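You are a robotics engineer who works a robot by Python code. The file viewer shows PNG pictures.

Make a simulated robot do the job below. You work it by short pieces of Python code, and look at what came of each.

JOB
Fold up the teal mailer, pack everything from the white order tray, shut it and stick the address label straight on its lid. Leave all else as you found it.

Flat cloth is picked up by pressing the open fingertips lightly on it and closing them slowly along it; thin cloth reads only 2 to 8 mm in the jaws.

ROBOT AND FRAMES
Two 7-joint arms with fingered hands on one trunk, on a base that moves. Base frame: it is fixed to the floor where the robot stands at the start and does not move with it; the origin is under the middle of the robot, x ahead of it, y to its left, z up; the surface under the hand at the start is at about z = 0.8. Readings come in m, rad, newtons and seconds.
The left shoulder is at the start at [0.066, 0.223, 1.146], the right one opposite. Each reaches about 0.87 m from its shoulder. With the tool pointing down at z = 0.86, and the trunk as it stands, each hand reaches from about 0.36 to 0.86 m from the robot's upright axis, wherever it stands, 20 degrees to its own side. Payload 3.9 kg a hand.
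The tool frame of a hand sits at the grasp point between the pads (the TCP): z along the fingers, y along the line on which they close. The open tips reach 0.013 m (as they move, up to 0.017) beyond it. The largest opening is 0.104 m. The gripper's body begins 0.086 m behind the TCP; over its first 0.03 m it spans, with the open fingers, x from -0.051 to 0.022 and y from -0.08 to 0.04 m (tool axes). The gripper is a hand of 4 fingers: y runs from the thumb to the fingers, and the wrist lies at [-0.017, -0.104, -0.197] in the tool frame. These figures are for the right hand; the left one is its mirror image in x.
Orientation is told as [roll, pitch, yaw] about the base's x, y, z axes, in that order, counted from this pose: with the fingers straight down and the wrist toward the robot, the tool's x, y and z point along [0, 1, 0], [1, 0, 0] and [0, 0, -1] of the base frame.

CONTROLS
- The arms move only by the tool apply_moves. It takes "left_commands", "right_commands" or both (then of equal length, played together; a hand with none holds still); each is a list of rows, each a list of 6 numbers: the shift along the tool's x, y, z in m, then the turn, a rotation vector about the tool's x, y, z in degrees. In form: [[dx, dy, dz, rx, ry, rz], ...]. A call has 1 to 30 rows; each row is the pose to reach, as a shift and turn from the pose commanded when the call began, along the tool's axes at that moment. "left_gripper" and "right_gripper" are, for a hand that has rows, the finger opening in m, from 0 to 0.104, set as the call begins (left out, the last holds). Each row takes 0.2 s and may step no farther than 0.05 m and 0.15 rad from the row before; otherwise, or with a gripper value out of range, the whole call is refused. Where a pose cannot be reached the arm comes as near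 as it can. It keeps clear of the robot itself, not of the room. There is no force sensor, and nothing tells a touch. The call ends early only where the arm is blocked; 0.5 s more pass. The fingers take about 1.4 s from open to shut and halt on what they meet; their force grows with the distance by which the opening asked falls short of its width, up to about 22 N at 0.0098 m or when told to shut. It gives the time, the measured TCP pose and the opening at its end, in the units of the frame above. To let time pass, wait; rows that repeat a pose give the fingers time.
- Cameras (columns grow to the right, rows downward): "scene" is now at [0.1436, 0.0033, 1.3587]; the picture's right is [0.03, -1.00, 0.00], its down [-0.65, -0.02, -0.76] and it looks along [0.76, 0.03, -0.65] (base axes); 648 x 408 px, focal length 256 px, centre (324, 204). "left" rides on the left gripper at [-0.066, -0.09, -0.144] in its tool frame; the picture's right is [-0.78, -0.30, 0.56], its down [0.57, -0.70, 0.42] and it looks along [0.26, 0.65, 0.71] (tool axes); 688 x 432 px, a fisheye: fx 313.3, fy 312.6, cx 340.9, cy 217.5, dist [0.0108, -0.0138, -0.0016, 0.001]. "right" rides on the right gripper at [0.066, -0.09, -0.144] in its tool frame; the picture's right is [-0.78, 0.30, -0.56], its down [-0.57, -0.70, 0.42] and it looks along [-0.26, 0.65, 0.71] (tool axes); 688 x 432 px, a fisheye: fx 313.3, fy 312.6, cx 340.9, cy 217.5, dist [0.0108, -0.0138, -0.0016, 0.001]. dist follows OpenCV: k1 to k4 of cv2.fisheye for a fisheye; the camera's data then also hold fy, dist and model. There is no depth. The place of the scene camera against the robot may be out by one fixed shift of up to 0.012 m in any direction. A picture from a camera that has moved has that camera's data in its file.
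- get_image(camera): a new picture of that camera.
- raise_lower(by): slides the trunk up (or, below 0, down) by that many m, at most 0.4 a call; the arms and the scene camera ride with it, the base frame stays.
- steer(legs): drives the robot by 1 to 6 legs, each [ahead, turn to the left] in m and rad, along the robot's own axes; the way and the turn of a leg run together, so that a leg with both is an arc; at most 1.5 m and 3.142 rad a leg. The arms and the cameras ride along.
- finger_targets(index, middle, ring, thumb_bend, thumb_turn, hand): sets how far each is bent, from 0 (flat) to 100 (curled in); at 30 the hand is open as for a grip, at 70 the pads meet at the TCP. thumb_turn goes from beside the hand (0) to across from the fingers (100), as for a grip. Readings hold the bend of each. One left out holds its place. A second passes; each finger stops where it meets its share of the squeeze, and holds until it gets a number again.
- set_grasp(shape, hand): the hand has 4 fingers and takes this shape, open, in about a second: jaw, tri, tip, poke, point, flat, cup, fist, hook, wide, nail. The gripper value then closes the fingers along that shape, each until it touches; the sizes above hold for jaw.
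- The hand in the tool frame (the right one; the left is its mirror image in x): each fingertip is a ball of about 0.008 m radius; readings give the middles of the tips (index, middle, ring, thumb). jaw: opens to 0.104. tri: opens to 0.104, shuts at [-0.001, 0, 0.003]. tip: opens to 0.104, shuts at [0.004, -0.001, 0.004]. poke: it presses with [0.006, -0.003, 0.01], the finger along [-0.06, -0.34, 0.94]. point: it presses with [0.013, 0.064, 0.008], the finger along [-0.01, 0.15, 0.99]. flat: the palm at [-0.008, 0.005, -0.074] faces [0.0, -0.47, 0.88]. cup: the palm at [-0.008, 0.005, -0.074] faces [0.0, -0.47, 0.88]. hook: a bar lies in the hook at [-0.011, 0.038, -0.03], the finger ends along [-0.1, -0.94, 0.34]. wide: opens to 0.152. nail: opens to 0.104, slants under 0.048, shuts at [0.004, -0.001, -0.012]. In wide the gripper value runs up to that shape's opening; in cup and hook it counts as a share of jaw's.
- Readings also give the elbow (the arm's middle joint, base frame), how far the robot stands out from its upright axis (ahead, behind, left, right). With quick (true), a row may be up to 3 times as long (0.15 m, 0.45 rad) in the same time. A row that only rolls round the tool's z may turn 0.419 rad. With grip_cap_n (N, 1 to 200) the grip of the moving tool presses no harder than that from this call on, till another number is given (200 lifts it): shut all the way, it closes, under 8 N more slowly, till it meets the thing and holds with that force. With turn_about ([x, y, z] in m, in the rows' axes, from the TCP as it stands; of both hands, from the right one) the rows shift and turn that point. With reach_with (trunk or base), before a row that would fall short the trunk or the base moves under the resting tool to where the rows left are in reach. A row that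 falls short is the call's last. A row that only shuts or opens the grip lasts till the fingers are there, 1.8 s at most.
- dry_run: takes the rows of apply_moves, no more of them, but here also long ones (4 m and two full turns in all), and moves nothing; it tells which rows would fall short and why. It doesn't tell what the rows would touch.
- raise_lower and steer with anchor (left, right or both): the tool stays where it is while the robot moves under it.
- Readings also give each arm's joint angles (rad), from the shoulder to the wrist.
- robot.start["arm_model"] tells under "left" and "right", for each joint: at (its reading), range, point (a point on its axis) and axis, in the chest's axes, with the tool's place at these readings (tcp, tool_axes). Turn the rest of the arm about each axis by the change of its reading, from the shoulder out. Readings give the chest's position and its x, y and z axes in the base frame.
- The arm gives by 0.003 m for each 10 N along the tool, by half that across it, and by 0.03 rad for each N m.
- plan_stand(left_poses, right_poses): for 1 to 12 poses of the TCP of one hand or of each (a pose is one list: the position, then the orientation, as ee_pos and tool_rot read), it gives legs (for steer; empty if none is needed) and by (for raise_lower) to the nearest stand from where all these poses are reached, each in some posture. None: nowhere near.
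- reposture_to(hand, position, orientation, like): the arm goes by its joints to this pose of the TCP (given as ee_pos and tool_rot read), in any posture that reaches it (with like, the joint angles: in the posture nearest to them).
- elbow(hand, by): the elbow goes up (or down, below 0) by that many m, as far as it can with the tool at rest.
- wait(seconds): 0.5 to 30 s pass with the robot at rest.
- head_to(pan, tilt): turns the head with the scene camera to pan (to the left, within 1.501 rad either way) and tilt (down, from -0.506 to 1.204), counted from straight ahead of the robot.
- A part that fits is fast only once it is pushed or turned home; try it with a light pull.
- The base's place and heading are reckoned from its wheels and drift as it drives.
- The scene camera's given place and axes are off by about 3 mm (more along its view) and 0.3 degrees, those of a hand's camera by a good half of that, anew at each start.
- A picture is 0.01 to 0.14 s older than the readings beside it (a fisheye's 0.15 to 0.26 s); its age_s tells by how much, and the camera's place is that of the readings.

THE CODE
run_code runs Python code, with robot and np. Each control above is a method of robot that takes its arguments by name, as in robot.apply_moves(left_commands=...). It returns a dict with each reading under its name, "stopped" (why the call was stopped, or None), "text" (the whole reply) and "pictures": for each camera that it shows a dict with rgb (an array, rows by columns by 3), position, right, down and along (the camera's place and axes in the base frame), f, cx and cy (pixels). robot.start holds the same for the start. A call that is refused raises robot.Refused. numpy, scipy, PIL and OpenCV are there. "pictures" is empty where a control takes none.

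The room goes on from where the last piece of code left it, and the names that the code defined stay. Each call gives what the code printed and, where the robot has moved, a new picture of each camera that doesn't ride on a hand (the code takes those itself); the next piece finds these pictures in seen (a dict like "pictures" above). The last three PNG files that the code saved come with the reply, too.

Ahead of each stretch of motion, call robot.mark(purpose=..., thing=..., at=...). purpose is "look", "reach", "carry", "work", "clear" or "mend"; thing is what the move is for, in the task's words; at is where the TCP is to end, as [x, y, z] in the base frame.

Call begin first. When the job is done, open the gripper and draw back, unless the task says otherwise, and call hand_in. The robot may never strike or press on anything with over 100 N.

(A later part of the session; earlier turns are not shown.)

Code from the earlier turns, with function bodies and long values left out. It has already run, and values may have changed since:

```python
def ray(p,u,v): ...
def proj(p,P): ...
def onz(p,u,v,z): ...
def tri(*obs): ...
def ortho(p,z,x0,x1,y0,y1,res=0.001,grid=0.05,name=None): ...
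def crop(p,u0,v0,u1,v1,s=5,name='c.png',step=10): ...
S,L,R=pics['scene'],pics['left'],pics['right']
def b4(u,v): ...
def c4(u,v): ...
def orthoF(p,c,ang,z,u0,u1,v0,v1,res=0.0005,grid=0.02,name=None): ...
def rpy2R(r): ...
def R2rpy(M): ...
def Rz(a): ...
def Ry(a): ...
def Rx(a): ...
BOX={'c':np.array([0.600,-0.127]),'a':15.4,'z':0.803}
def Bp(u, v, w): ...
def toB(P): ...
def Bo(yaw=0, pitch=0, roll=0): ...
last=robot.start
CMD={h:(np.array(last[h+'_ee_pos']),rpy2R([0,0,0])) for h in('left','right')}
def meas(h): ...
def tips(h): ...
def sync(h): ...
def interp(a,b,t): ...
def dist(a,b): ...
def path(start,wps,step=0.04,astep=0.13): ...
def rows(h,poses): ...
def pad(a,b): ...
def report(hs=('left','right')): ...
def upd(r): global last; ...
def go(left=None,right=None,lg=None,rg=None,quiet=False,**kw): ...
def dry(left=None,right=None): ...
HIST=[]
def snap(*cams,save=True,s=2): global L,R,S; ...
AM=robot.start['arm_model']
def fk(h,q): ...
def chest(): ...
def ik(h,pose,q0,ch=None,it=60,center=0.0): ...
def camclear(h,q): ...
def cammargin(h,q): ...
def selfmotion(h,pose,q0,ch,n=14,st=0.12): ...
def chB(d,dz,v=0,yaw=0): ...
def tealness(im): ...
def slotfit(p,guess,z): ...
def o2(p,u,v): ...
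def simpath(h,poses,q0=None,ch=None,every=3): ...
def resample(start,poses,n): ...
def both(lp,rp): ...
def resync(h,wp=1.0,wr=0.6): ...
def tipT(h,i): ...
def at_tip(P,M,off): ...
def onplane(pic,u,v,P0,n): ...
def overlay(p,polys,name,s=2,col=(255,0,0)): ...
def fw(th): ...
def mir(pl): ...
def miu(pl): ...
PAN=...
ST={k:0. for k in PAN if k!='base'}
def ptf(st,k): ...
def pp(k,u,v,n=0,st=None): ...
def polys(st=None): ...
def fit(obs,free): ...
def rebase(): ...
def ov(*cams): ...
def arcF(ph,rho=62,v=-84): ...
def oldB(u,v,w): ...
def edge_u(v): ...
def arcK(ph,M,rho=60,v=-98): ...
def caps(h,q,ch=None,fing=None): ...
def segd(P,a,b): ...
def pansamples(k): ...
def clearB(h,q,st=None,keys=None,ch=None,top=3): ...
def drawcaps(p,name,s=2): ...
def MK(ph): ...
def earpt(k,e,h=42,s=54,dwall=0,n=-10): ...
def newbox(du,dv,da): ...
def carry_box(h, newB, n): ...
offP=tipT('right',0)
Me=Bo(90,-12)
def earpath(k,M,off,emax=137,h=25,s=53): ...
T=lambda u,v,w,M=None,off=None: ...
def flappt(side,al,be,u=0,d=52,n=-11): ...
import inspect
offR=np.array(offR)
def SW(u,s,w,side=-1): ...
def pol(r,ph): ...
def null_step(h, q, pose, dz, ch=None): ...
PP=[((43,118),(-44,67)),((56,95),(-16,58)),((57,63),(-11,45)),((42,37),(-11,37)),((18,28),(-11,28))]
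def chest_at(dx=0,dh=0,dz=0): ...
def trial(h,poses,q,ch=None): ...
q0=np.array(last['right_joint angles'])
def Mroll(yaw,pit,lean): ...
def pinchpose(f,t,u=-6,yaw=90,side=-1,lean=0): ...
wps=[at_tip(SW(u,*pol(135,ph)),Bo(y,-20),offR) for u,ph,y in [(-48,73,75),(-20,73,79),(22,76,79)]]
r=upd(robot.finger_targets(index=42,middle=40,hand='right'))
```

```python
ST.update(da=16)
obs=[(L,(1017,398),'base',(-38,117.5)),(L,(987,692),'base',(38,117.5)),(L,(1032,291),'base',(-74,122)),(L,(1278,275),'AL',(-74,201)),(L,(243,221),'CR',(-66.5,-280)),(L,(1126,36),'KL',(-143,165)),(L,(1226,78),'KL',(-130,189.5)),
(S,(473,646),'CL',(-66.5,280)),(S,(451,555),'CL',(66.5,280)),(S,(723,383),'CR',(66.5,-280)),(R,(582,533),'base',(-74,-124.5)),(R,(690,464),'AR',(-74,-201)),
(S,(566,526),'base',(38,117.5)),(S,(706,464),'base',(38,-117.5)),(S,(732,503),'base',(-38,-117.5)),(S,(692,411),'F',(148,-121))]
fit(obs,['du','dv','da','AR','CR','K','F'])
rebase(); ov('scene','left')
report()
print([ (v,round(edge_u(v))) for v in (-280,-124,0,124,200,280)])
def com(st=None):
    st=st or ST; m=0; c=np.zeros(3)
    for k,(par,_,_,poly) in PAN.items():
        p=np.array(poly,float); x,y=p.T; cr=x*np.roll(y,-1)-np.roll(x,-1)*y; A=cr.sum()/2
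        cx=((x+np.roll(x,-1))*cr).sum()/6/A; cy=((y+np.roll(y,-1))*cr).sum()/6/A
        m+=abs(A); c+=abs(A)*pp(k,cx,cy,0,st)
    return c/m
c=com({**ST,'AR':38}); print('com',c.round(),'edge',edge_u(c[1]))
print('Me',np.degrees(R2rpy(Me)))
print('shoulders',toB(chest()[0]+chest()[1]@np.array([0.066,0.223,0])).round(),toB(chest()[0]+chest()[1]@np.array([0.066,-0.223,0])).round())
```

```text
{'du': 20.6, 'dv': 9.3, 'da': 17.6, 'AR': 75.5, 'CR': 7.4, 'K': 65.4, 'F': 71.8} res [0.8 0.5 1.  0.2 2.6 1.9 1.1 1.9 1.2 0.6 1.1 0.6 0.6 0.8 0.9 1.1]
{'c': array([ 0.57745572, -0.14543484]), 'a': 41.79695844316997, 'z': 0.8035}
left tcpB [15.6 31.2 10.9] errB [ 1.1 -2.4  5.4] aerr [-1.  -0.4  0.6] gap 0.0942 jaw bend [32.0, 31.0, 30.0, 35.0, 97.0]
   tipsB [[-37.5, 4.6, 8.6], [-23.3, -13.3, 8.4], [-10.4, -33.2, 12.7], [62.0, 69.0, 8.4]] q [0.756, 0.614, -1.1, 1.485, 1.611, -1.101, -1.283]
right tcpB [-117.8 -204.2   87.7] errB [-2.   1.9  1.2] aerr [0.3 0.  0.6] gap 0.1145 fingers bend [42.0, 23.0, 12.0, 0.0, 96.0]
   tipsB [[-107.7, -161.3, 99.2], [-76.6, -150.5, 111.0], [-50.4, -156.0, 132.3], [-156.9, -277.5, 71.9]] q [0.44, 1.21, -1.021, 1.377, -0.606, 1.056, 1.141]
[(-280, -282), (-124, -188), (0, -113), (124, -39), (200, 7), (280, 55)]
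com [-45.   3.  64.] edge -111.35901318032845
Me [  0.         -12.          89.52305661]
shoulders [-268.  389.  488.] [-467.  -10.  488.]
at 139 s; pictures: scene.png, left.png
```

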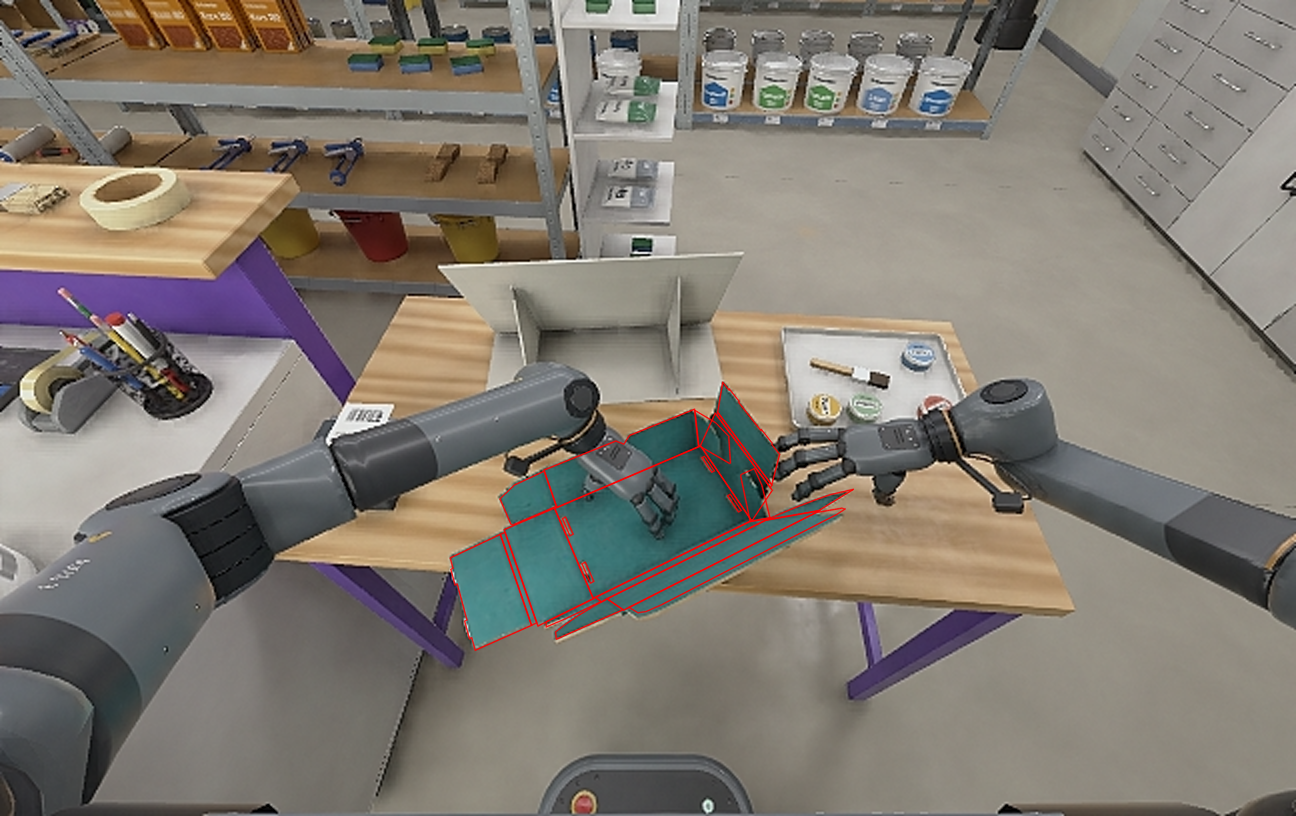

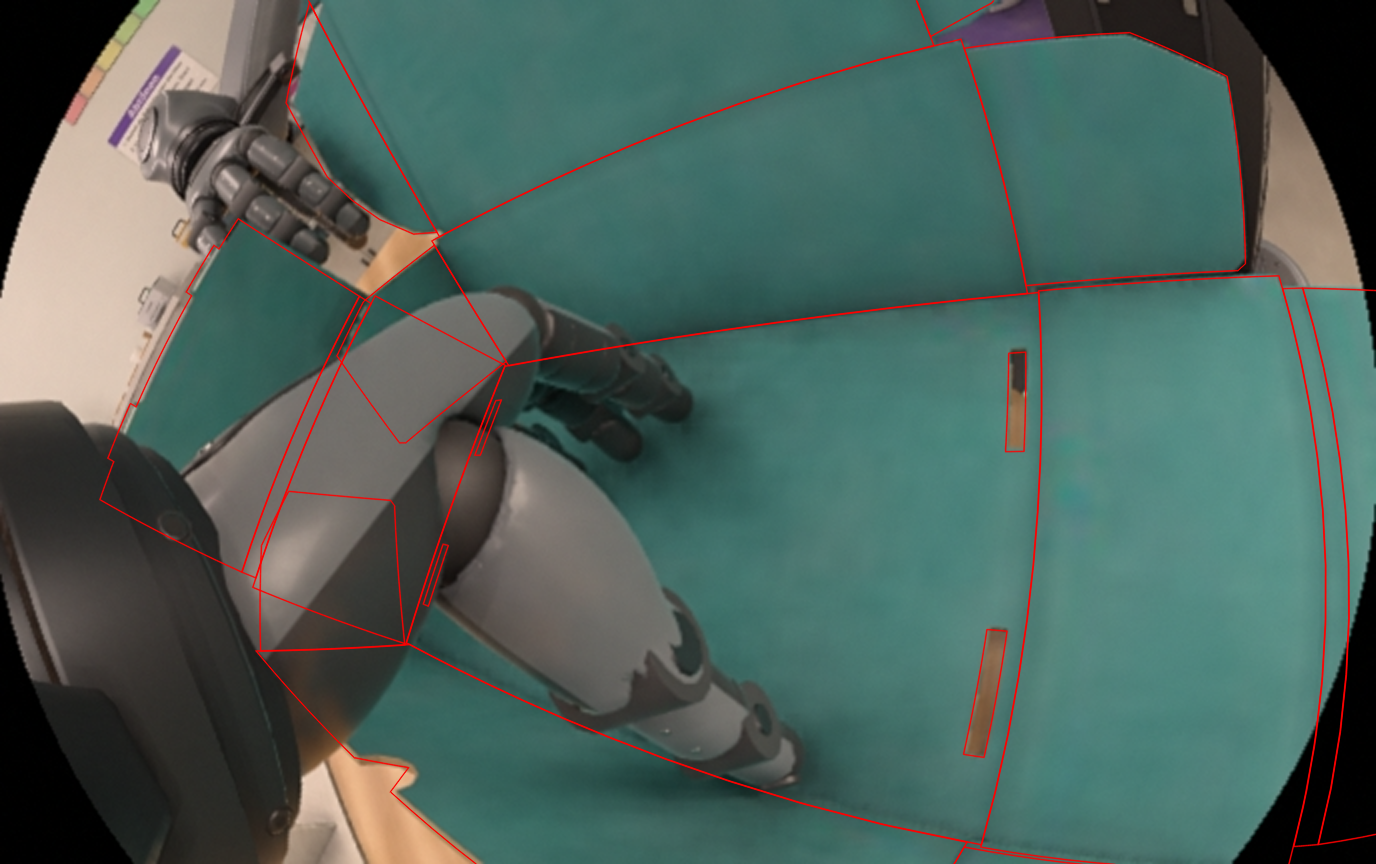

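```python
ST['F']=74
offPL=offP*np.array([-1,1,1]); ML=Bo(-90,-12)
# right: off the flap, over it, onto the front wall
Mr=CMD['right'][1]
rt=lambda u,s,w,M: at_tip(SW(u,s,w),M,offR)
r1=path(CMD['right'],[rt(-58,-52,134,Mr),rt(-60,-85,160,Bo(58,-15))],step=0.03)
Fm=pp('F',73.4+50,-60,0); print('Fpinch',Fm)
MF=Bo(0,0)
r2=path(r1[-1],[(Bp(-30,-200,165),Bo(35,-5)),(Bp(70,-90,150),Bo(5,0)),(Bp(92,-60,105),MF),(Bp(Fm[0],-60,Fm[2]),MF,0.03)])
print(len(r1),len(r2))
st2={**ST,'AR':38,'BR':0,'CR':0}
q=q0=np.array(last['right_joint angles'])
for i,p_ in enumerate(r1+r2):
    q,e,el=ik('right',p_,q); print(i,toB(p_[0]).round(),q.round(2),'e%.3f'%e,'cam %.0f'%cammargin('right',q),'el',toB(el).round(),clearB('right',q,st2,keys=['DR','lid','T','CR'],top=1), 'thumb',toB(p_[0]+p_[1]@np.array([0,-0.05,0])).round())
qR=q
# left
l1=path(CMD['left'],[(Bp(8,45,70),CMD['left'][1]),(Bp(5,130,140),Bo(-120,-5)),(Bp(-40,270,135),Bo(-95,-12))])
eK=earpath('KL',ML,offPL); eF=earpath('FL',ML,offPL)
print([toB(p[0]+p[1]@offPL).round().tolist() for p in eK]); print([toB(p[0]+p[1]@offPL).round().tolist() for p in eF])
l2=path(l1[-1],[at_tip(Bp(-104,225,60),ML,offPL),at_tip(Bp(-104,200,22),ML,offPL)]+eK)
q=np.array(last['left_joint angles'])
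for i,p_ in enumerate(l1+l2):
    q,e,el=ik('left',p_,q); print(i,toB(p_[0]).round(),q.round(2),'e%.3f'%e,'cam %.0f'%cammargin('left',q),'el',el.round(2),clearB('left',q,st2,keys=['DL','lid','T'],top=1))
```

```text
Fpinch [ 87.18186779 -60.          48.0630848 ]
3 13
0 [-125. -224.   90.] [ 0.44  1.23 -1.01  1.34 -0.59  1.09  1.12] e0.000 cam 3 el [-485. -287.  392.] [(29, 'palmI', 'DR')] thumb [-147. -265.   72.]
1 [-128. -240.  106.] [ 0.45  1.29 -1.    1.38 -0.6   1.07  1.17] e0.000 cam 5 el [-491. -292.  409.] [(43, 'palmI', 'DR')] thumb [-152. -281.   91.]
2 [-131. -256.  122.] [ 0.46  1.35 -0.99  1.41 -0.61  1.06  1.22] e0.000 cam 7 el [-497. -295.  425.] [(60, 'palmI', 'DR')] thumb [-157. -296.  109.]
3 [-106. -242.  133.] [ 0.5   1.36 -1.01  1.49 -0.66  0.93  1.39] e0.000 cam 20 el [-492. -298.  431.] [(63, 'palmI', 'DR')] thumb [-136. -280.  122.]
4 [ -81. -228.  144.] [ 0.58  1.36 -1.05  1.55 -0.74  0.81  1.58] e0.000 cam 33 el [-482. -300.  438.] [(80, 'palmI', 'DR')] thumb [-115. -263.  135.]
5 [ -55. -214.  154.] [ 0.68  1.35 -1.11  1.6  -0.85  0.7   1.81] e0.000 cam 49 el [-467. -303.  447.] [(100, 'palmI', 'DR')] thumb [ -93. -246.  148.]
6 [ -30. -200.  165.] [ 0.82  1.33 -1.2   1.62 -0.99  0.63  2.08] e0.000 cam 68 el [-445. -305.  458.] [(100, 'cam', 'T')] thumb [ -71. -229.  161.]
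7 [ -10. -178.  162.] [ 0.92  1.29 -1.3   1.64 -1.14  0.54  2.36] e0.000 cam 87 el [-424. -305.  464.] [(80, 'cam', 'T')] thumb [ -54. -202.  159.]
8 [  10. -156.  159.] [ 1.06  1.23 -1.41  1.64 -1.33  0.49  2.69] e0.000 cam 100 el [-396. -302.  474.] [(77, 'cam', 'T')] thumb [ -36. -175.  156.]
9 [  30. -134.  156.] [ 1.23  1.16 -1.56  1.63 -1.53  0.45  3.  ] e0.020 cam 105 el [-361. -295.  492.] [(86, 'cam', 'T')] thumb [ -18. -149.  154.]
10 [  50. -112.  153.] [ 0.47  0.61 -0.42  1.63 -2.29  1.14  3.  ] e0.001 cam 98 el [-385. -212.  288.] [(84, 'fore', 'T')] thumb [   1. -122.  152.]
11 [ 70. -90. 150.] [ 0.42  0.33 -0.26  1.63 -2.6   1.29  3.  ] e0.000 cam 93 el [-362. -146.  248.] [(26, 'fore', 'T')] thumb [ 20. -94. 150.]
12 [ 81. -75. 128.] [ 0.39  0.22 -0.24  1.59 -2.73  1.26  3.  ] e0.000 cam 94 el [-356. -116.  237.] [(-6, 'fore', 'T')] thumb [ 31. -77. 128.]
13 [ 92. -60. 105.] [ 0.36  0.11 -0.21  1.54 -2.86  1.22  3.  ] e0.000 cam 95 el [-351.  -87.  229.] [(-36, 'fore', 'T')] thumb [ 42. -60. 105.]
14 [ 90. -60.  77.] [ 0.33  0.11 -0.22  1.49 -2.86  1.14  2.99] e0.000 cam 96 el [-358.  -83.  225.] [(-39, 'fore', 'T')] thumb [ 40. -60.  77.]
15 [ 87. -60.  48.] [ 0.31  0.1  -0.23  1.43 -2.86  1.06  2.97] e0.000 cam 98 el [-363.  -80.  223.] [(-38, 'fore', 'T')] thumb [ 37. -60.  48.]
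[[-100.0, 172.0, 16.0], [-83.0, 175.0, 23.0], [-65.0, 172.0, 30.0], [-50.0, 163.0, 35.0], [-39.0, 149.0, 40.0], [-35.0, 131.0, 44.0], [-36.0, 117.0, 46.0], [-39.0, 105.0, 45.0], [-42.0, 96.0, 44.0], [-47.0, 89.0, 43.0]]
[[97.0, 172.0, 19.0], [80.0, 175.0, 24.0], [61.0, 172.0, 28.0], [45.0, 163.0, 31.0], [34.0, 149.0, 35.0], [29.0, 131.0, 38.0], [29.0, 117.0, 40.0], [32.0, 105.0, 40.0], [36.0, 96.0, 39.0], [41.0, 89.0, 38.0]]
0 [11. 39. 38.] [ 0.77  0.68 -1.09  1.59  1.61 -1.13 -1.21] e0.000 cam 25 el [0.3  0.15 1.14] [(85, 'palmI', 'lid')]
1 [ 8. 45. 70.] [ 0.78  0.74 -1.06  1.7   1.62 -1.16 -1.15] e0.000 cam 20 el [0.29 0.17 1.15] [(95, 'palmI', 'lid')]
2 [ 7. 66. 88.] [ 0.72  0.85 -1.02  1.83  1.63 -1.11 -1.06] e0.000 cam 19 el [0.27 0.19 1.16] [(104, 'palmI', 'lid')]
3 [  6.  88. 105.] [ 0.67  0.96 -0.97  1.95  1.64 -1.05 -0.98] e0.000 cam 17 el [0.24 0.21 1.17] [(113, 'palmI', 'lid')]
4 [  6. 109. 122.] [ 0.61  1.08 -0.92  2.06  1.65 -0.99 -0.9 ] e0.000 cam 17 el [0.21 0.23 1.19] [(121, 'palmI', 'lid')]
5 [  5. 130. 140.] [ 0.54  1.19 -0.85  2.16  1.68 -0.92 -0.83] e0.000 cam 17 el [0.18 0.24 1.2 ] [(130, 'palmI', 'DL')]
6 [ -6. 165. 139.] [ 0.39  1.35 -0.79  2.28  1.69 -0.78 -0.81] e0.000 cam 23 el [0.14 0.25 1.23] [(121, 'palmI', 'DL')]
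7 [-18. 200. 138.] [ 0.24  1.52 -0.72  2.37  1.75 -0.6  -0.83] e0.000 cam 35 el [0.1  0.26 1.27] [(113, 'palmI', 'DL')]
8 [-29. 235. 136.] [ 0.07  1.7  -0.64  2.44  1.91 -0.41 -0.94] e0.000 cam 48 el [0.08 0.25 1.31] [(112, 'palmI', 'DL')]
9 [-40. 270. 135.] [-0.1   1.88 -0.52  2.44  2.43 -0.27 -1.36] e0.000 cam 69 el [0.07 0.24 1.36] [(122, 'palmI', 'DL')]
10 [-57. 275. 107.] [-0.13  1.81 -0.63  2.46  2.23 -0.18 -1.26] e0.000 cam 65 el [0.06 0.25 1.34] [(104, 'palmI', 'DL')]
11 [-75. 279.  79.] [-0.06  1.76 -0.84  2.47  1.95 -0.08 -1.11] e0.000 cam 57 el [0.06 0.25 1.32] [(91, 'palmI', 'DL')]
12 [-92. 284.  51.] [ 0.31  1.72 -1.34  2.44  1.99  0.04 -1.22] e0.000 cam 62 el [0.08 0.25 1.31] [(83, 'palmI', 'DL')]
13 [-92. 271.  32.] [ 0.53  1.63 -1.56  2.37  2.18  0.08 -1.38] e0.000 cam 70 el [0.11 0.26 1.29] [(72, 'palmI', 'DL')]
14 [-92. 259.  13.] [ 0.61  1.54 -1.64  2.31  2.25  0.11 -1.44] e0.000 cam 73 el [0.13 0.26 1.28] [(65, 'palmI', 'DL')]
15 [-88. 231.   6.] [ 0.79  1.43 -1.78  2.26  2.41  0.17 -1.52] e0.000 cam 76 el [0.16 0.26 1.27] [(45, 'palmI', 'DL')]
16 [-71. 234.  14.] [ 0.79  1.46 -1.75  2.25  2.4   0.12 -1.49] e0.000 cam 75 el [0.16 0.26 1.27] [(54, 'palmI', 'DL')]
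17 [-53. 231.  20.] [ 0.83  1.47 -1.74  2.23  2.41  0.08 -1.47] e0.000 cam 74 el [0.16 0.26 1.28] [(64, 'palmI', 'DL')]
18 [-38. 221.  26.] [ 0.9   1.45 -1.76  2.2   2.45  0.06 -1.46] e0.000 cam 74 el [0.17 0.26 1.28] [(71, 'palmI', 'DL')]
19 [-28. 207.  31.] [ 0.99  1.42 -1.82  2.18  2.5   0.06 -1.45] e0.000 cam 73 el [0.19 0.25 1.29] [(74, 'palmI', 'DL')]
20 [-23. 190.  35.] [ 1.09  1.36 -1.89  2.16  2.55  0.09 -1.45] e0.000 cam 73 el [0.21 0.25 1.29] [(74, 'palmI', 'DL')]
21 [-24. 176.  36.] [ 1.15  1.32 -1.93  2.15  2.59  0.12 -1.45] e0.000 cam 73 el [0.23 0.25 1.29] [(70, 'palmI', 'DL')]
22 [-27. 164.  36.] [ 1.18  1.27 -1.96  2.15  2.62  0.15 -1.45] e0.000 cam 73 el [0.24 0.24 1.29] [(66, 'palmI', 'DL')]
23 [-31. 155.  35.] [ 1.2   1.24 -1.97  2.14  2.65  0.18 -1.45] e0.000 cam 73 el [0.25 0.24 1.29] [(62, 'palmI', 'DL')]
24 [-35. 148.  33.] [ 1.22  1.21 -1.98  2.14  2.66  0.2  -1.45] e0.000 cam 73 el [0.26 0.23 1.29] [(57, 'palmI', 'DL')]
at 139 s; pictures: none, as the robot has not moved
```

```python
print(np.array(AM['right']['range']).round(2).tolist(), np.array(AM['left']['range']).round(2).tolist())
def fkW(h,q,ch=None):
    cp,cM=ch or chest(); p,M,pts,axs=fk(h,q); return cM@p+cp, cM@M
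A_=(Bp(-110,-275,165),Bo(55,-12))
r1=path(CMD['right'],[rt(-58,-52,134,Mr),rt(-60,-85,160,Bo(58,-15)),A_],step=0.03)
o,qA=trial('right',r1,q0); print(qA.round(2))
B_=(Bp(90,-60,135),MF)
for seed in ([1.0,1.2,-1.4,1.6,1.6,-0.5,0.1],[0.8,1.0,-1.1,1.6,1.3,-0.5,0.4]):
    qB,e,el=ik('right',B_,seed); print('B',qB.round(2),e,toB(el).round())
    for t in np.linspace(0,1,9):
        q=qA+(qB-qA)*t; P,M=fkW('right',q)
        print('  ',toB(P).round(),np.degrees(R2rpy(Rz(-BOX['a'])@M)).round(),'cam %.0f'%cammargin('right',q),clearB('right',q,st2,keys=['DR','lid','T','CR'],top=1),toB(P+M@np.array([0,-0.083,-0.014])).round(),toB(P+M@np.array([0,0.083,-0.014])).round())
    q,e,el=ik('right',(Bp(82,-60,48),MF),qB); print(' final',q.round(2),toB(el).round(),cammargin('right',q),clearB('right',q,st2,keys=['DR','lid','T','CR'],top=2),clearB('right',q,{**st2,'K':85},keys=['DR','lid','T','CR'],top=2))
```

```text
[[-1.15, 2.97], [-0.4, 2.57], [-2.57, 2.57], [0.03, 2.51], [-2.86, 2.86], [-2.01, 2.01], [-3.0, 3.0]] [[-1.15, 2.97], [-0.4, 2.57], [-2.57, 2.57], [0.03, 2.51], [-2.86, 2.86], [-2.01, 2.01], [-3.0, 3.0]]
[ 0.56  1.39 -0.99  1.42 -0.65  1.07  1.37]
B [ 1.05  0.82 -1.43  1.81  0.61 -0.87  1.08] 3.985729174368081e-06 [-305. -256.  411.]
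   [-110. -275.  165.] [ -0. -12.  55.] cam 12 [(102, 'palmI', 'DR')] [-158. -344.  161.] [ -65. -211.  196.]
   [ -35. -246.  182.] [ -6. -20.  49.] cam 20 [(132, 'palmI', 'DR')] [ -90. -308.  166.] [  12. -190.  224.]
   [  27. -222.  200.] [ -8. -27.  41.] cam 35 [(114, 'cam', 'DR')] [ -34. -273.  175.] [  77. -176.  251.]
   [  76. -201.  213.] [ -6. -31.  32.] cam 39 [(108, 'cam', 'DR')] [   9. -241.  181.] [ 130. -166.  268.]
   [ 111. -180.  215.] [ -2. -32.  21.] cam 37 [(98, 'hub', 'DR')] [  38. -207.  183.] [ 170. -157.  270.]
   [ 131. -155.  205.] [  1. -28.  12.] cam 35 [(90, 'fore', 'DR')] [  53. -172.  178.] [ 196. -142.  257.]
   [ 135. -126.  185.] [  3. -21.   5.] cam 33 [(70, 'fore', 'T')] [  53. -135.  168.] [ 207. -121.  228.]
   [122. -93. 160.] [  3. -12.   1.] cam 32 [(57, 'fore', 'T')] [ 38. -96. 157.] [200. -92. 190.]
   [ 90. -60. 135.] [-0. -0. -0.] cam 30 [(53, 'fore', 'T')] [  7. -60. 149.] [173. -60. 149.]
 final [ 0.93  0.72 -1.49  1.63  0.44 -0.74  1.13] [-309. -237.  366.] 32.48561771793268 [(-1, 'fore', 'T'), (18, 'fore', 'lid')] [(-33, 'hub', 'T'), (-31, 'fore', 'T')]
B [ 0.88  0.75 -1.22  1.8   0.57 -0.97  0.92] 2.2623018121882215e-06 [-321. -244.  367.]
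   [-110. -275.  165.] [ -0. -12.  55.] cam 12 [(102, 'palmI', 'DR')] [-158. -344.  161.] [ -65. -211.  196.]
   [ -32. -248.  181.] [ -7. -21.  49.] cam 21 [(132, 'palmI', 'DR')] [ -88. -310.  165.] [  14. -192.  224.]
   [  32. -228.  199.] [-10. -28.  41.] cam 35 [(109, 'cam', 'DR')] [ -30. -279.  173.] [  80. -182.  251.]
   [  81. -212.  212.] [-10. -33.  31.] cam 36 [(101, 'cam', 'DR')] [  14. -250.  179.] [ 133. -177.  268.]
   [ 115. -195.  213.] [ -6. -33.  20.] cam 33 [(91, 'hub', 'DR')] [  43. -220.  179.] [ 173. -172.  270.]
   [ 134. -173.  202.] [ -2. -30.  10.] cam 30 [(79, 'fore', 'DR')] [  57. -187.  173.] [ 198. -161.  256.]
   [ 137. -142.  182.] [  1. -22.   3.] cam 27 [(59, 'fore', 'T')] [  55. -148.  163.] [ 208. -138.  226.]
   [ 122. -104.  157.] [  1. -12.   0.] cam 24 [(43, 'fore', 'T')] [  38. -104.  153.] [ 201. -104.  188.]
   [ 90. -60. 135.] [-0. -0. -0.] cam 22 [(36, 'fore', 'T')] [  7. -60. 149.] [173. -60. 149.]
 final [ 0.77  0.66 -1.3   1.62  0.42 -0.82  0.96] [-328. -223.  330.] 23.29383081893635 [(-18, 'fore', 'T'), (8, 'fore', 'lid')] [(-35, 'hub', 'T'), (-31, 'fore', 'T')]
at 139 s; pictures: none, as the robot has not moved
```

```python
def stand_clear(P):
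    # horizontal distance in front of the stand's top edge (conservative), m
    a=np.array([0.69,0.175]); b=np.array([0.81,-0.19]); t=(b-a)/np.linalg.norm(b-a); n=np.array([t[1],-t[0]])
    s=(P[:2]-a)@t; d=(P[:2]-a)@n
    return d if s<np.linalg.norm(b-a) else np.linalg.norm(P[:2]-b)
for pit in (0,10,18):
  for v0 in (-60,-78):
    MF=Bo(0,pit); fin=(Bp(84,v0,55),MF)
    q,e,el=ik('right',fin,[1.0,0.8,-1.45,1.7,0.5,-0.8,1.1])
    for de in (0,0.04,0.08):
        qq=null_step('right',q,fin,de) if de else q
        print(pit,v0,de,qq.round(2),'cam %.0f'%cammargin('right',qq),clearB('right',qq,st2,keys=['DR','lid','T'],top=1),clearB('right',qq,{**st2,'K':85},keys=['DR','lid','T'],top=1))
print(stand_clear(Bp(130,-60,100)))
```

```text
0 -60 0 [ 0.94  0.72 -1.48  1.64  0.45 -0.75  1.12] cam 32 [(3, 'fore', 'T')] [(-36, 'hub', 'T')]
0 -60 0.04 [ 1.12  0.74 -1.72  1.64  0.45 -0.66  1.34] cam 43 [(19, 'fore', 'T')] [(-35, 'fore', 'T')]
0 -60 0.08 [ 1.3   0.72 -1.94  1.63  0.41 -0.56  1.57] cam 56 [(33, 'fore', 'T')] [(-41, 'fore', 'T')]
0 -78 0 [ 0.94  0.75 -1.48  1.63  0.48 -0.72  1.1 ] cam 30 [(9, 'fore', 'T')] [(-35, 'hub', 'T')]
0 -78 0.04 [ 1.12  0.77 -1.72  1.63  0.46 -0.62  1.31] cam 42 [(23, 'fore', 'T')] [(-34, 'fore', 'T')]
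0 -78 0.08 [ 1.31  0.75 -1.96  1.62  0.41 -0.52  1.57] cam 56 [(37, 'fore', 'T')] [(-30, 'hub', 'T')]
10 -60 0 [ 1.06  0.67 -1.53  1.57  0.78 -0.84  0.97] cam 24 [(38, 'fore', 'T')] [(-40, 'fore', 'T')]
10 -60 0.04 [ 1.23  0.67 -1.75  1.58  0.84 -0.72  1.11] cam 31 [(54, 'fore', 'T')] [(-30, 'fore', 'T')]
10 -60 0.08 [ 1.42  0.64 -1.99  1.58  0.87 -0.57  1.29] cam 41 [(69, 'fore', 'T')] [(-20, 'fore', 'T')]
10 -78 0 [ 1.07  0.69 -1.53  1.56  0.81 -0.81  0.93] cam 22 [(43, 'fore', 'T')] [(-35, 'fore', 'T')]
10 -78 0.04 [ 1.25  0.7  -1.77  1.57  0.87 -0.68  1.08] cam 30 [(58, 'fore', 'T')] [(-26, 'fore', 'T')]
10 -78 0.08 [ 1.43  0.66 -2.01  1.57  0.9  -0.54  1.26] cam 39 [(71, 'fore', 'T')] [(-18, 'fore', 'T')]
18 -60 0 [ 1.14  0.6  -1.54  1.47  1.02 -0.92  0.83] cam 17 [(63, 'fore', 'T')] [(-13, 'fore', 'T')]
18 -60 0.04 [ 1.32  0.6  -1.77  1.48  1.14 -0.77  0.93] cam 22 [(84, 'fore', 'T')] [(0, 'fore', 'T')]
18 -60 0.08 [ 1.49  0.55 -2.    1.49  1.26 -0.62  1.02] cam 27 [(100, 'fore', 'T')] [(11, 'fore', 'T')]
18 -78 0 [ 1.14  0.62 -1.55  1.46  1.05 -0.9   0.8 ] cam 15 [(67, 'fore', 'T')] [(-9, 'fore', 'T')]
18 -78 0.04 [ 1.32  0.62 -1.78  1.47  1.17 -0.75  0.89] cam 20 [(86, 'fore', 'T')] [(4, 'fore', 'T')]
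18 -78 0.08 [ 1.5   0.57 -2.02  1.47  1.3  -0.59  0.98] cam 24 [(102, 'fore', 'T')] [(13, 'fore', 'T')]
0.0638450022929736
at 139 s; pictures: none, as the robot has not moved
```

```python
MF=Bo(0,8); fin=(Bp(84,-70,52),MF)
qf,e,el=ik('right',fin,[1.35,0.68,-1.92,1.58,0.8,-0.6,1.25]); print(qf.round(2),clearB('right',qf,st2,keys=['DR','lid','T'],top=1))
A_=(Bp(-105,-262,160),Bo(52,-14))
r1=path(CMD['right'],[rt(-58,-52,134,Mr),rt(-60,-85,160,Bo(58,-15)),A_],step=0.035)
o,qA=trial('right',r1,q0); print(qA.round(2),o[:,0].round())
B_=(Bp(5,-150,160),Bo(12,-4))
r3=path(B_,[(Bp(75,-85,135),Bo(2,6)),(Bp(92,-70,100),MF),(*fin,0.03)])
o,qB=trial('right',r3[::-1]+[B_],qf); print('qB',qB.round(2),o[:,0].round())
for t in np.linspace(0,1,9):
    q=qA+(qB-qA)*t; P,M=fkW('right',q); ft=P+M@np.array([-0.035,0.083,-0.014])
    print('  ',toB(P).round(),np.degrees(R2rpy(Rz(-BOX['a'])@M)).round(),'cam %.0f'%cammargin('right',q),clearB('right',q,st2,keys=['DR','lid','T','CR'],top=1),toB(P+M@np.array([0,-0.083,-0.014])).round(),toB(ft).round(),'stand %.3f'%stand_clear(ft))
q=qB
for p_ in r3:
    q,e,el=ik('right',p_,q); print(toB(p_[0]).round(),clearB('right',q,st2,keys=['DR','lid','T'],top=1),'%.3f'%stand_clear(p_[0]+p_[1]@np.array([-0.035,0.06,-0.04])))
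```

```text
[ 1.34  0.68 -1.91  1.58  0.78 -0.59  1.27] [(57, 'fore', 'T')]
[ 0.51  1.39 -0.98  1.47 -0.61  0.99  1.38] [ 3.  5.  7. 12. 16.]
qB [ 1.37  1.29 -1.91  2.04  0.53 -0.34  1.12] [40. 38. 37. 37. 36. 35. 34. 32.]
   [-105. -262.  160.] [ -0. -14.  52.] cam 16 [(93, 'palmI', 'DR')] [-157. -328.  153.] [ -30. -223.  194.] stand 0.177
   [ -58. -234.  179.] [ -3. -19.  49.] cam 21 [(114, 'palmI', 'DR')] [-113. -296.  165.] [  16. -201.  221.] stand 0.128
   [ -19. -209.  195.] [ -4. -23.  45.] cam 32 [(125, 'cam', 'DR')] [ -78. -266.  175.] [  54. -184.  243.] stand 0.090
   [  10. -188.  207.] [ -4. -25.  40.] cam 40 [(112, 'cam', 'T')] [ -53. -239.  184.] [  84. -171.  257.] stand 0.062
   [  31. -172.  211.] [ -2. -25.  34.] cam 39 [(96, 'cam', 'T')] [ -37. -216.  188.] [ 107. -163.  260.] stand 0.044
   [  41. -160.  207.] [ -0. -23.  28.] cam 37 [(85, 'cam', 'T')] [ -31. -197.  187.] [ 120. -158.  253.] stand 0.034
   [  41. -152.  196.] [  1. -19.  22.] cam 35 [(78, 'cam', 'T')] [ -36. -183.  183.] [ 123. -157.  235.] stand 0.031
   [  29. -149.  179.] [  1. -12.  17.] cam 34 [(74, 'cam', 'T')] [ -51. -173.  175.] [ 114. -160.  210.] stand 0.038
   [   5. -150.  160.] [-0. -4. 12.] cam 32 [(60, 'hub', 'T')] [ -77. -167.  168.] [  92. -167.  180.] stand 0.055
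[  28. -128.  152.] [(60, 'hub', 'T')] 0.061
[  52. -107.  143.] [(76, 'hub', 'T')] 0.046
[ 75. -85. 135.] [(91, 'fore', 'T')] 0.032
[ 84. -77. 118.] [(89, 'fore', 'T')] 0.026
[ 92. -70. 100.] [(88, 'fore', 'T')] 0.021
[ 88. -70.  76.] [(73, 'fore', 'T')] 0.025
[ 84. -70.  52.] [(58, 'fore', 'T')] 0.028
at 139 s; pictures: none, as the robot has not moved
```

```python
Rs=[p for c,p,_ in HIST if c=='right']
h2=lambda p,x,y:(p,x/2-0.25,y/2-0.25)
print(tri(h2(S,743,253),h2(Rs[-2],931,190),h2(Rs[-1],987,248)))
print(tri(h2(S,439,266),h2(Rs[-2],931,190),h2(Rs[-1],987,248)))
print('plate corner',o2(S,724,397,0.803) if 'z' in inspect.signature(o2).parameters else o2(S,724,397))
print(tri(h2(S,724,397),h2(Rs[-1],888,700)))
for z in (1.0,1.04,1.08): print(z,onz(S,743/2,253/2,z).round(3),onz(S,439/2,266/2,z).round(3))
```

```text
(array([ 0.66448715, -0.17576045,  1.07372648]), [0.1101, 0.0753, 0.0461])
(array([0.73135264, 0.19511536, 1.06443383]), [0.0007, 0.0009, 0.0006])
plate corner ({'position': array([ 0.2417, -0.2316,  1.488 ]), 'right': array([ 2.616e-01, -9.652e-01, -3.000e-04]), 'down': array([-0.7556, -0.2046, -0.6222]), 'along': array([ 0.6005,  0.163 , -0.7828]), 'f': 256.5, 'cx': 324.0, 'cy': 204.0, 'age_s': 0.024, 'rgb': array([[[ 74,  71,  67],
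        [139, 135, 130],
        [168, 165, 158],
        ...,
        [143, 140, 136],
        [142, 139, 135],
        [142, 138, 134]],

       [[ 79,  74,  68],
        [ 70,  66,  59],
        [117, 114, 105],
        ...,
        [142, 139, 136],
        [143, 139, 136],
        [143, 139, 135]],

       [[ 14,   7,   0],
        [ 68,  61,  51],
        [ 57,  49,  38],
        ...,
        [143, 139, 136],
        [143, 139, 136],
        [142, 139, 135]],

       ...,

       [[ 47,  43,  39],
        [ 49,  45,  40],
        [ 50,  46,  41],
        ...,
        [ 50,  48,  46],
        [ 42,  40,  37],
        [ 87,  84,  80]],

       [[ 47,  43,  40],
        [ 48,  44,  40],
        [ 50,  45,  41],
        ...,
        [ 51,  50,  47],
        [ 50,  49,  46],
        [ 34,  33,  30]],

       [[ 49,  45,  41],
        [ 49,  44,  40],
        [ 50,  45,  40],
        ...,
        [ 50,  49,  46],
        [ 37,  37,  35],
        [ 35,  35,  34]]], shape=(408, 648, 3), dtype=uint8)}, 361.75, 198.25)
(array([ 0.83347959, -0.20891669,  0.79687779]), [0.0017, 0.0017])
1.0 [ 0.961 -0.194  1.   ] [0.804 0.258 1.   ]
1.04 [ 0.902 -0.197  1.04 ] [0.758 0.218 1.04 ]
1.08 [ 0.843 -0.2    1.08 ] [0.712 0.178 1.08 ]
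at 139 s; pictures: none, as the robot has not moved
```

```python
def stand_clear(P):
    a=np.array([0.728,0.195]); b=np.array([0.864,-0.199]); t=(b-a)/np.linalg.norm(b-a); n=np.array([t[1],-t[0]])
    s=(P[:2]-a)@t; d=(P[:2]-a)@n
    return d if 0<s<np.linalg.norm(b-a) else min(np.linalg.norm(P[:2]-b),np.linalg.norm(P[:2]-a))
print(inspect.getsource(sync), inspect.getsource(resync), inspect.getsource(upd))
robot.mark(purpose='reach',thing='front wall of the mailer',at=fin[0].round(3).tolist())
go(right=r1)
r=upd(robot.reposture_to(hand='right',position=B_[0].tolist(),orientation=list(map(float,R2rpy(B_[1]))),like=qB.tolist()))
CMD['right']=B_; print(r['stopped']); report(['right'])
snap('left'); ov('left')
```

```text
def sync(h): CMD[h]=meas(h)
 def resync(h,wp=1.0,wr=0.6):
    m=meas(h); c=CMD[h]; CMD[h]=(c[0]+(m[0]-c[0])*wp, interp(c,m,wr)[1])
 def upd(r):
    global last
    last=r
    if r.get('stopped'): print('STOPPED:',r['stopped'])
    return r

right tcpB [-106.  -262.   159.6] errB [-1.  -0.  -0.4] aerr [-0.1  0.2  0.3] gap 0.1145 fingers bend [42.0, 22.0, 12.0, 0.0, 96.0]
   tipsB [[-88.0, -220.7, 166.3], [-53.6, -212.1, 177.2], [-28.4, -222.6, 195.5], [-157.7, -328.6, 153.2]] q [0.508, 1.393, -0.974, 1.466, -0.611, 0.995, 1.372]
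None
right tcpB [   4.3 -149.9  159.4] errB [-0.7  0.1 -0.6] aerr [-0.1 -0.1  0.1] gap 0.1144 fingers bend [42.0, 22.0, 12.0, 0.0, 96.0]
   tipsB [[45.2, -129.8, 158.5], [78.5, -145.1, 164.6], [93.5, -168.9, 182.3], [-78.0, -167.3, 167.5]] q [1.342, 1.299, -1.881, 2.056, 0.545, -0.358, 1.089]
at 143 s; pictures: scene, left.png
```

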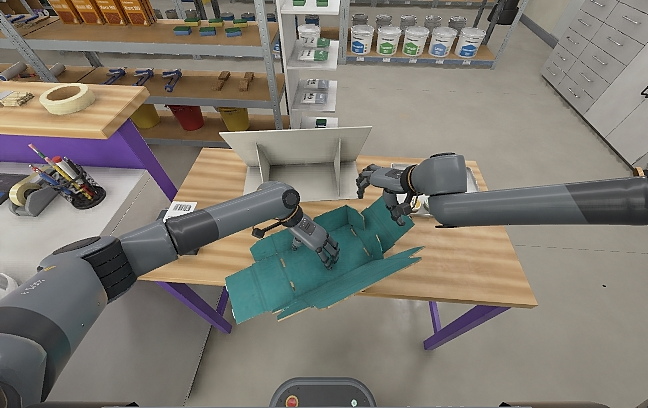

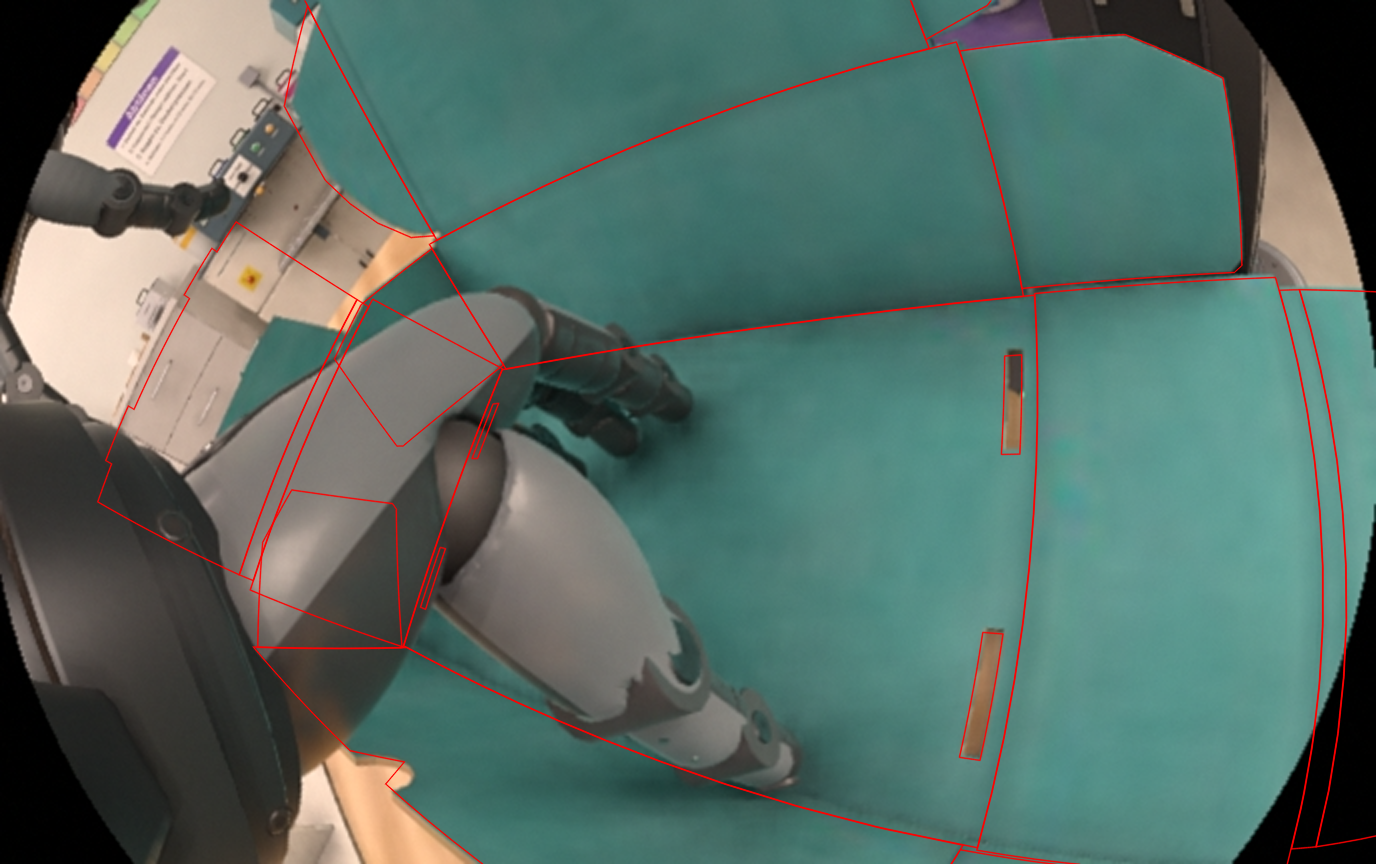

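```python
fit([(L,(274,318),'CR',(-66.5,-280)),(S,(826,446),'CR',(-66.5,-280))][:1],['AR']) if False else None
ST.update(AR=35,BR=0,CR=0)
l1=path(CMD['left'],[(Bp(6,42,70),CMD['left'][1]),(Bp(5,130,140),Bo(-120,-5)),(Bp(-40,255,130),Bo(-95,-12))])
lp,rp=both(l1,r3)
print(len(lp))
robot.mark(purpose='reach',thing='front wall of the mailer',at=fin[0].round(3).tolist())
go(left=lp,right=rp,rg=0.05,lg=0.07)
robot.mark(purpose='work',thing='front wall of the mailer',at=fin[0].round(3).tolist())
go(right=[fin],rg=0.0)
r=upd(robot.set_grasp(shape='point',hand='left'))
snap('scene','left','right'); ov('scene','left','right')
```

```text
10
left tcpB [-40.1 252.6 130.4] errB [-0.1 -2.4  0.4] aerr [-0.2  0.   0.3] gap 0.0697 jaw bend [43.0, 43.0, 43.0, 44.0, 99.0]
   tipsB [[-54.5, 210.8, 135.6], [-33.0, 208.9, 135.4], [-11.0, 208.3, 139.2], [-37.1, 295.4, 118.2]] q [-0.04, 1.82, -0.614, 2.482, 2.128, -0.232, -1.093]
right tcpB [ 84.2 -69.1  52.8] errB [0.2 0.9 0.8] aerr [0.  0.1 0.2] gap 0.0501 wide bend [51.0, 51.0, 51.0, 50.0, 100.0]
   tipsB [[116.3, -59.2, 44.7], [116.2, -79.8, 44.4], [116.7, -100.7, 47.1], [49.6, -69.1, 54.7]] q [1.304, 0.696, -1.869, 1.595, 0.777, -0.614, 1.234]
right tcpB [ 84.2 -69.3  52.8] errB [0.2 0.7 0.8] aerr [ 0.1 -0.   0.3] gap 0.0012 wide bend [71.0, 71.0, 71.0, 69.0, 100.0]
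   tipsB [[89.8, -62.3, 48.6], [88.9, -79.6, 48.2], [88.6, -99.0, 51.6], [76.7, -69.1, 52.0]] q [1.304, 0.696, -1.869, 1.597, 0.777, -0.614, 1.232]
at 149 s; pictures: scene, scene.png, left.png, right.png
```

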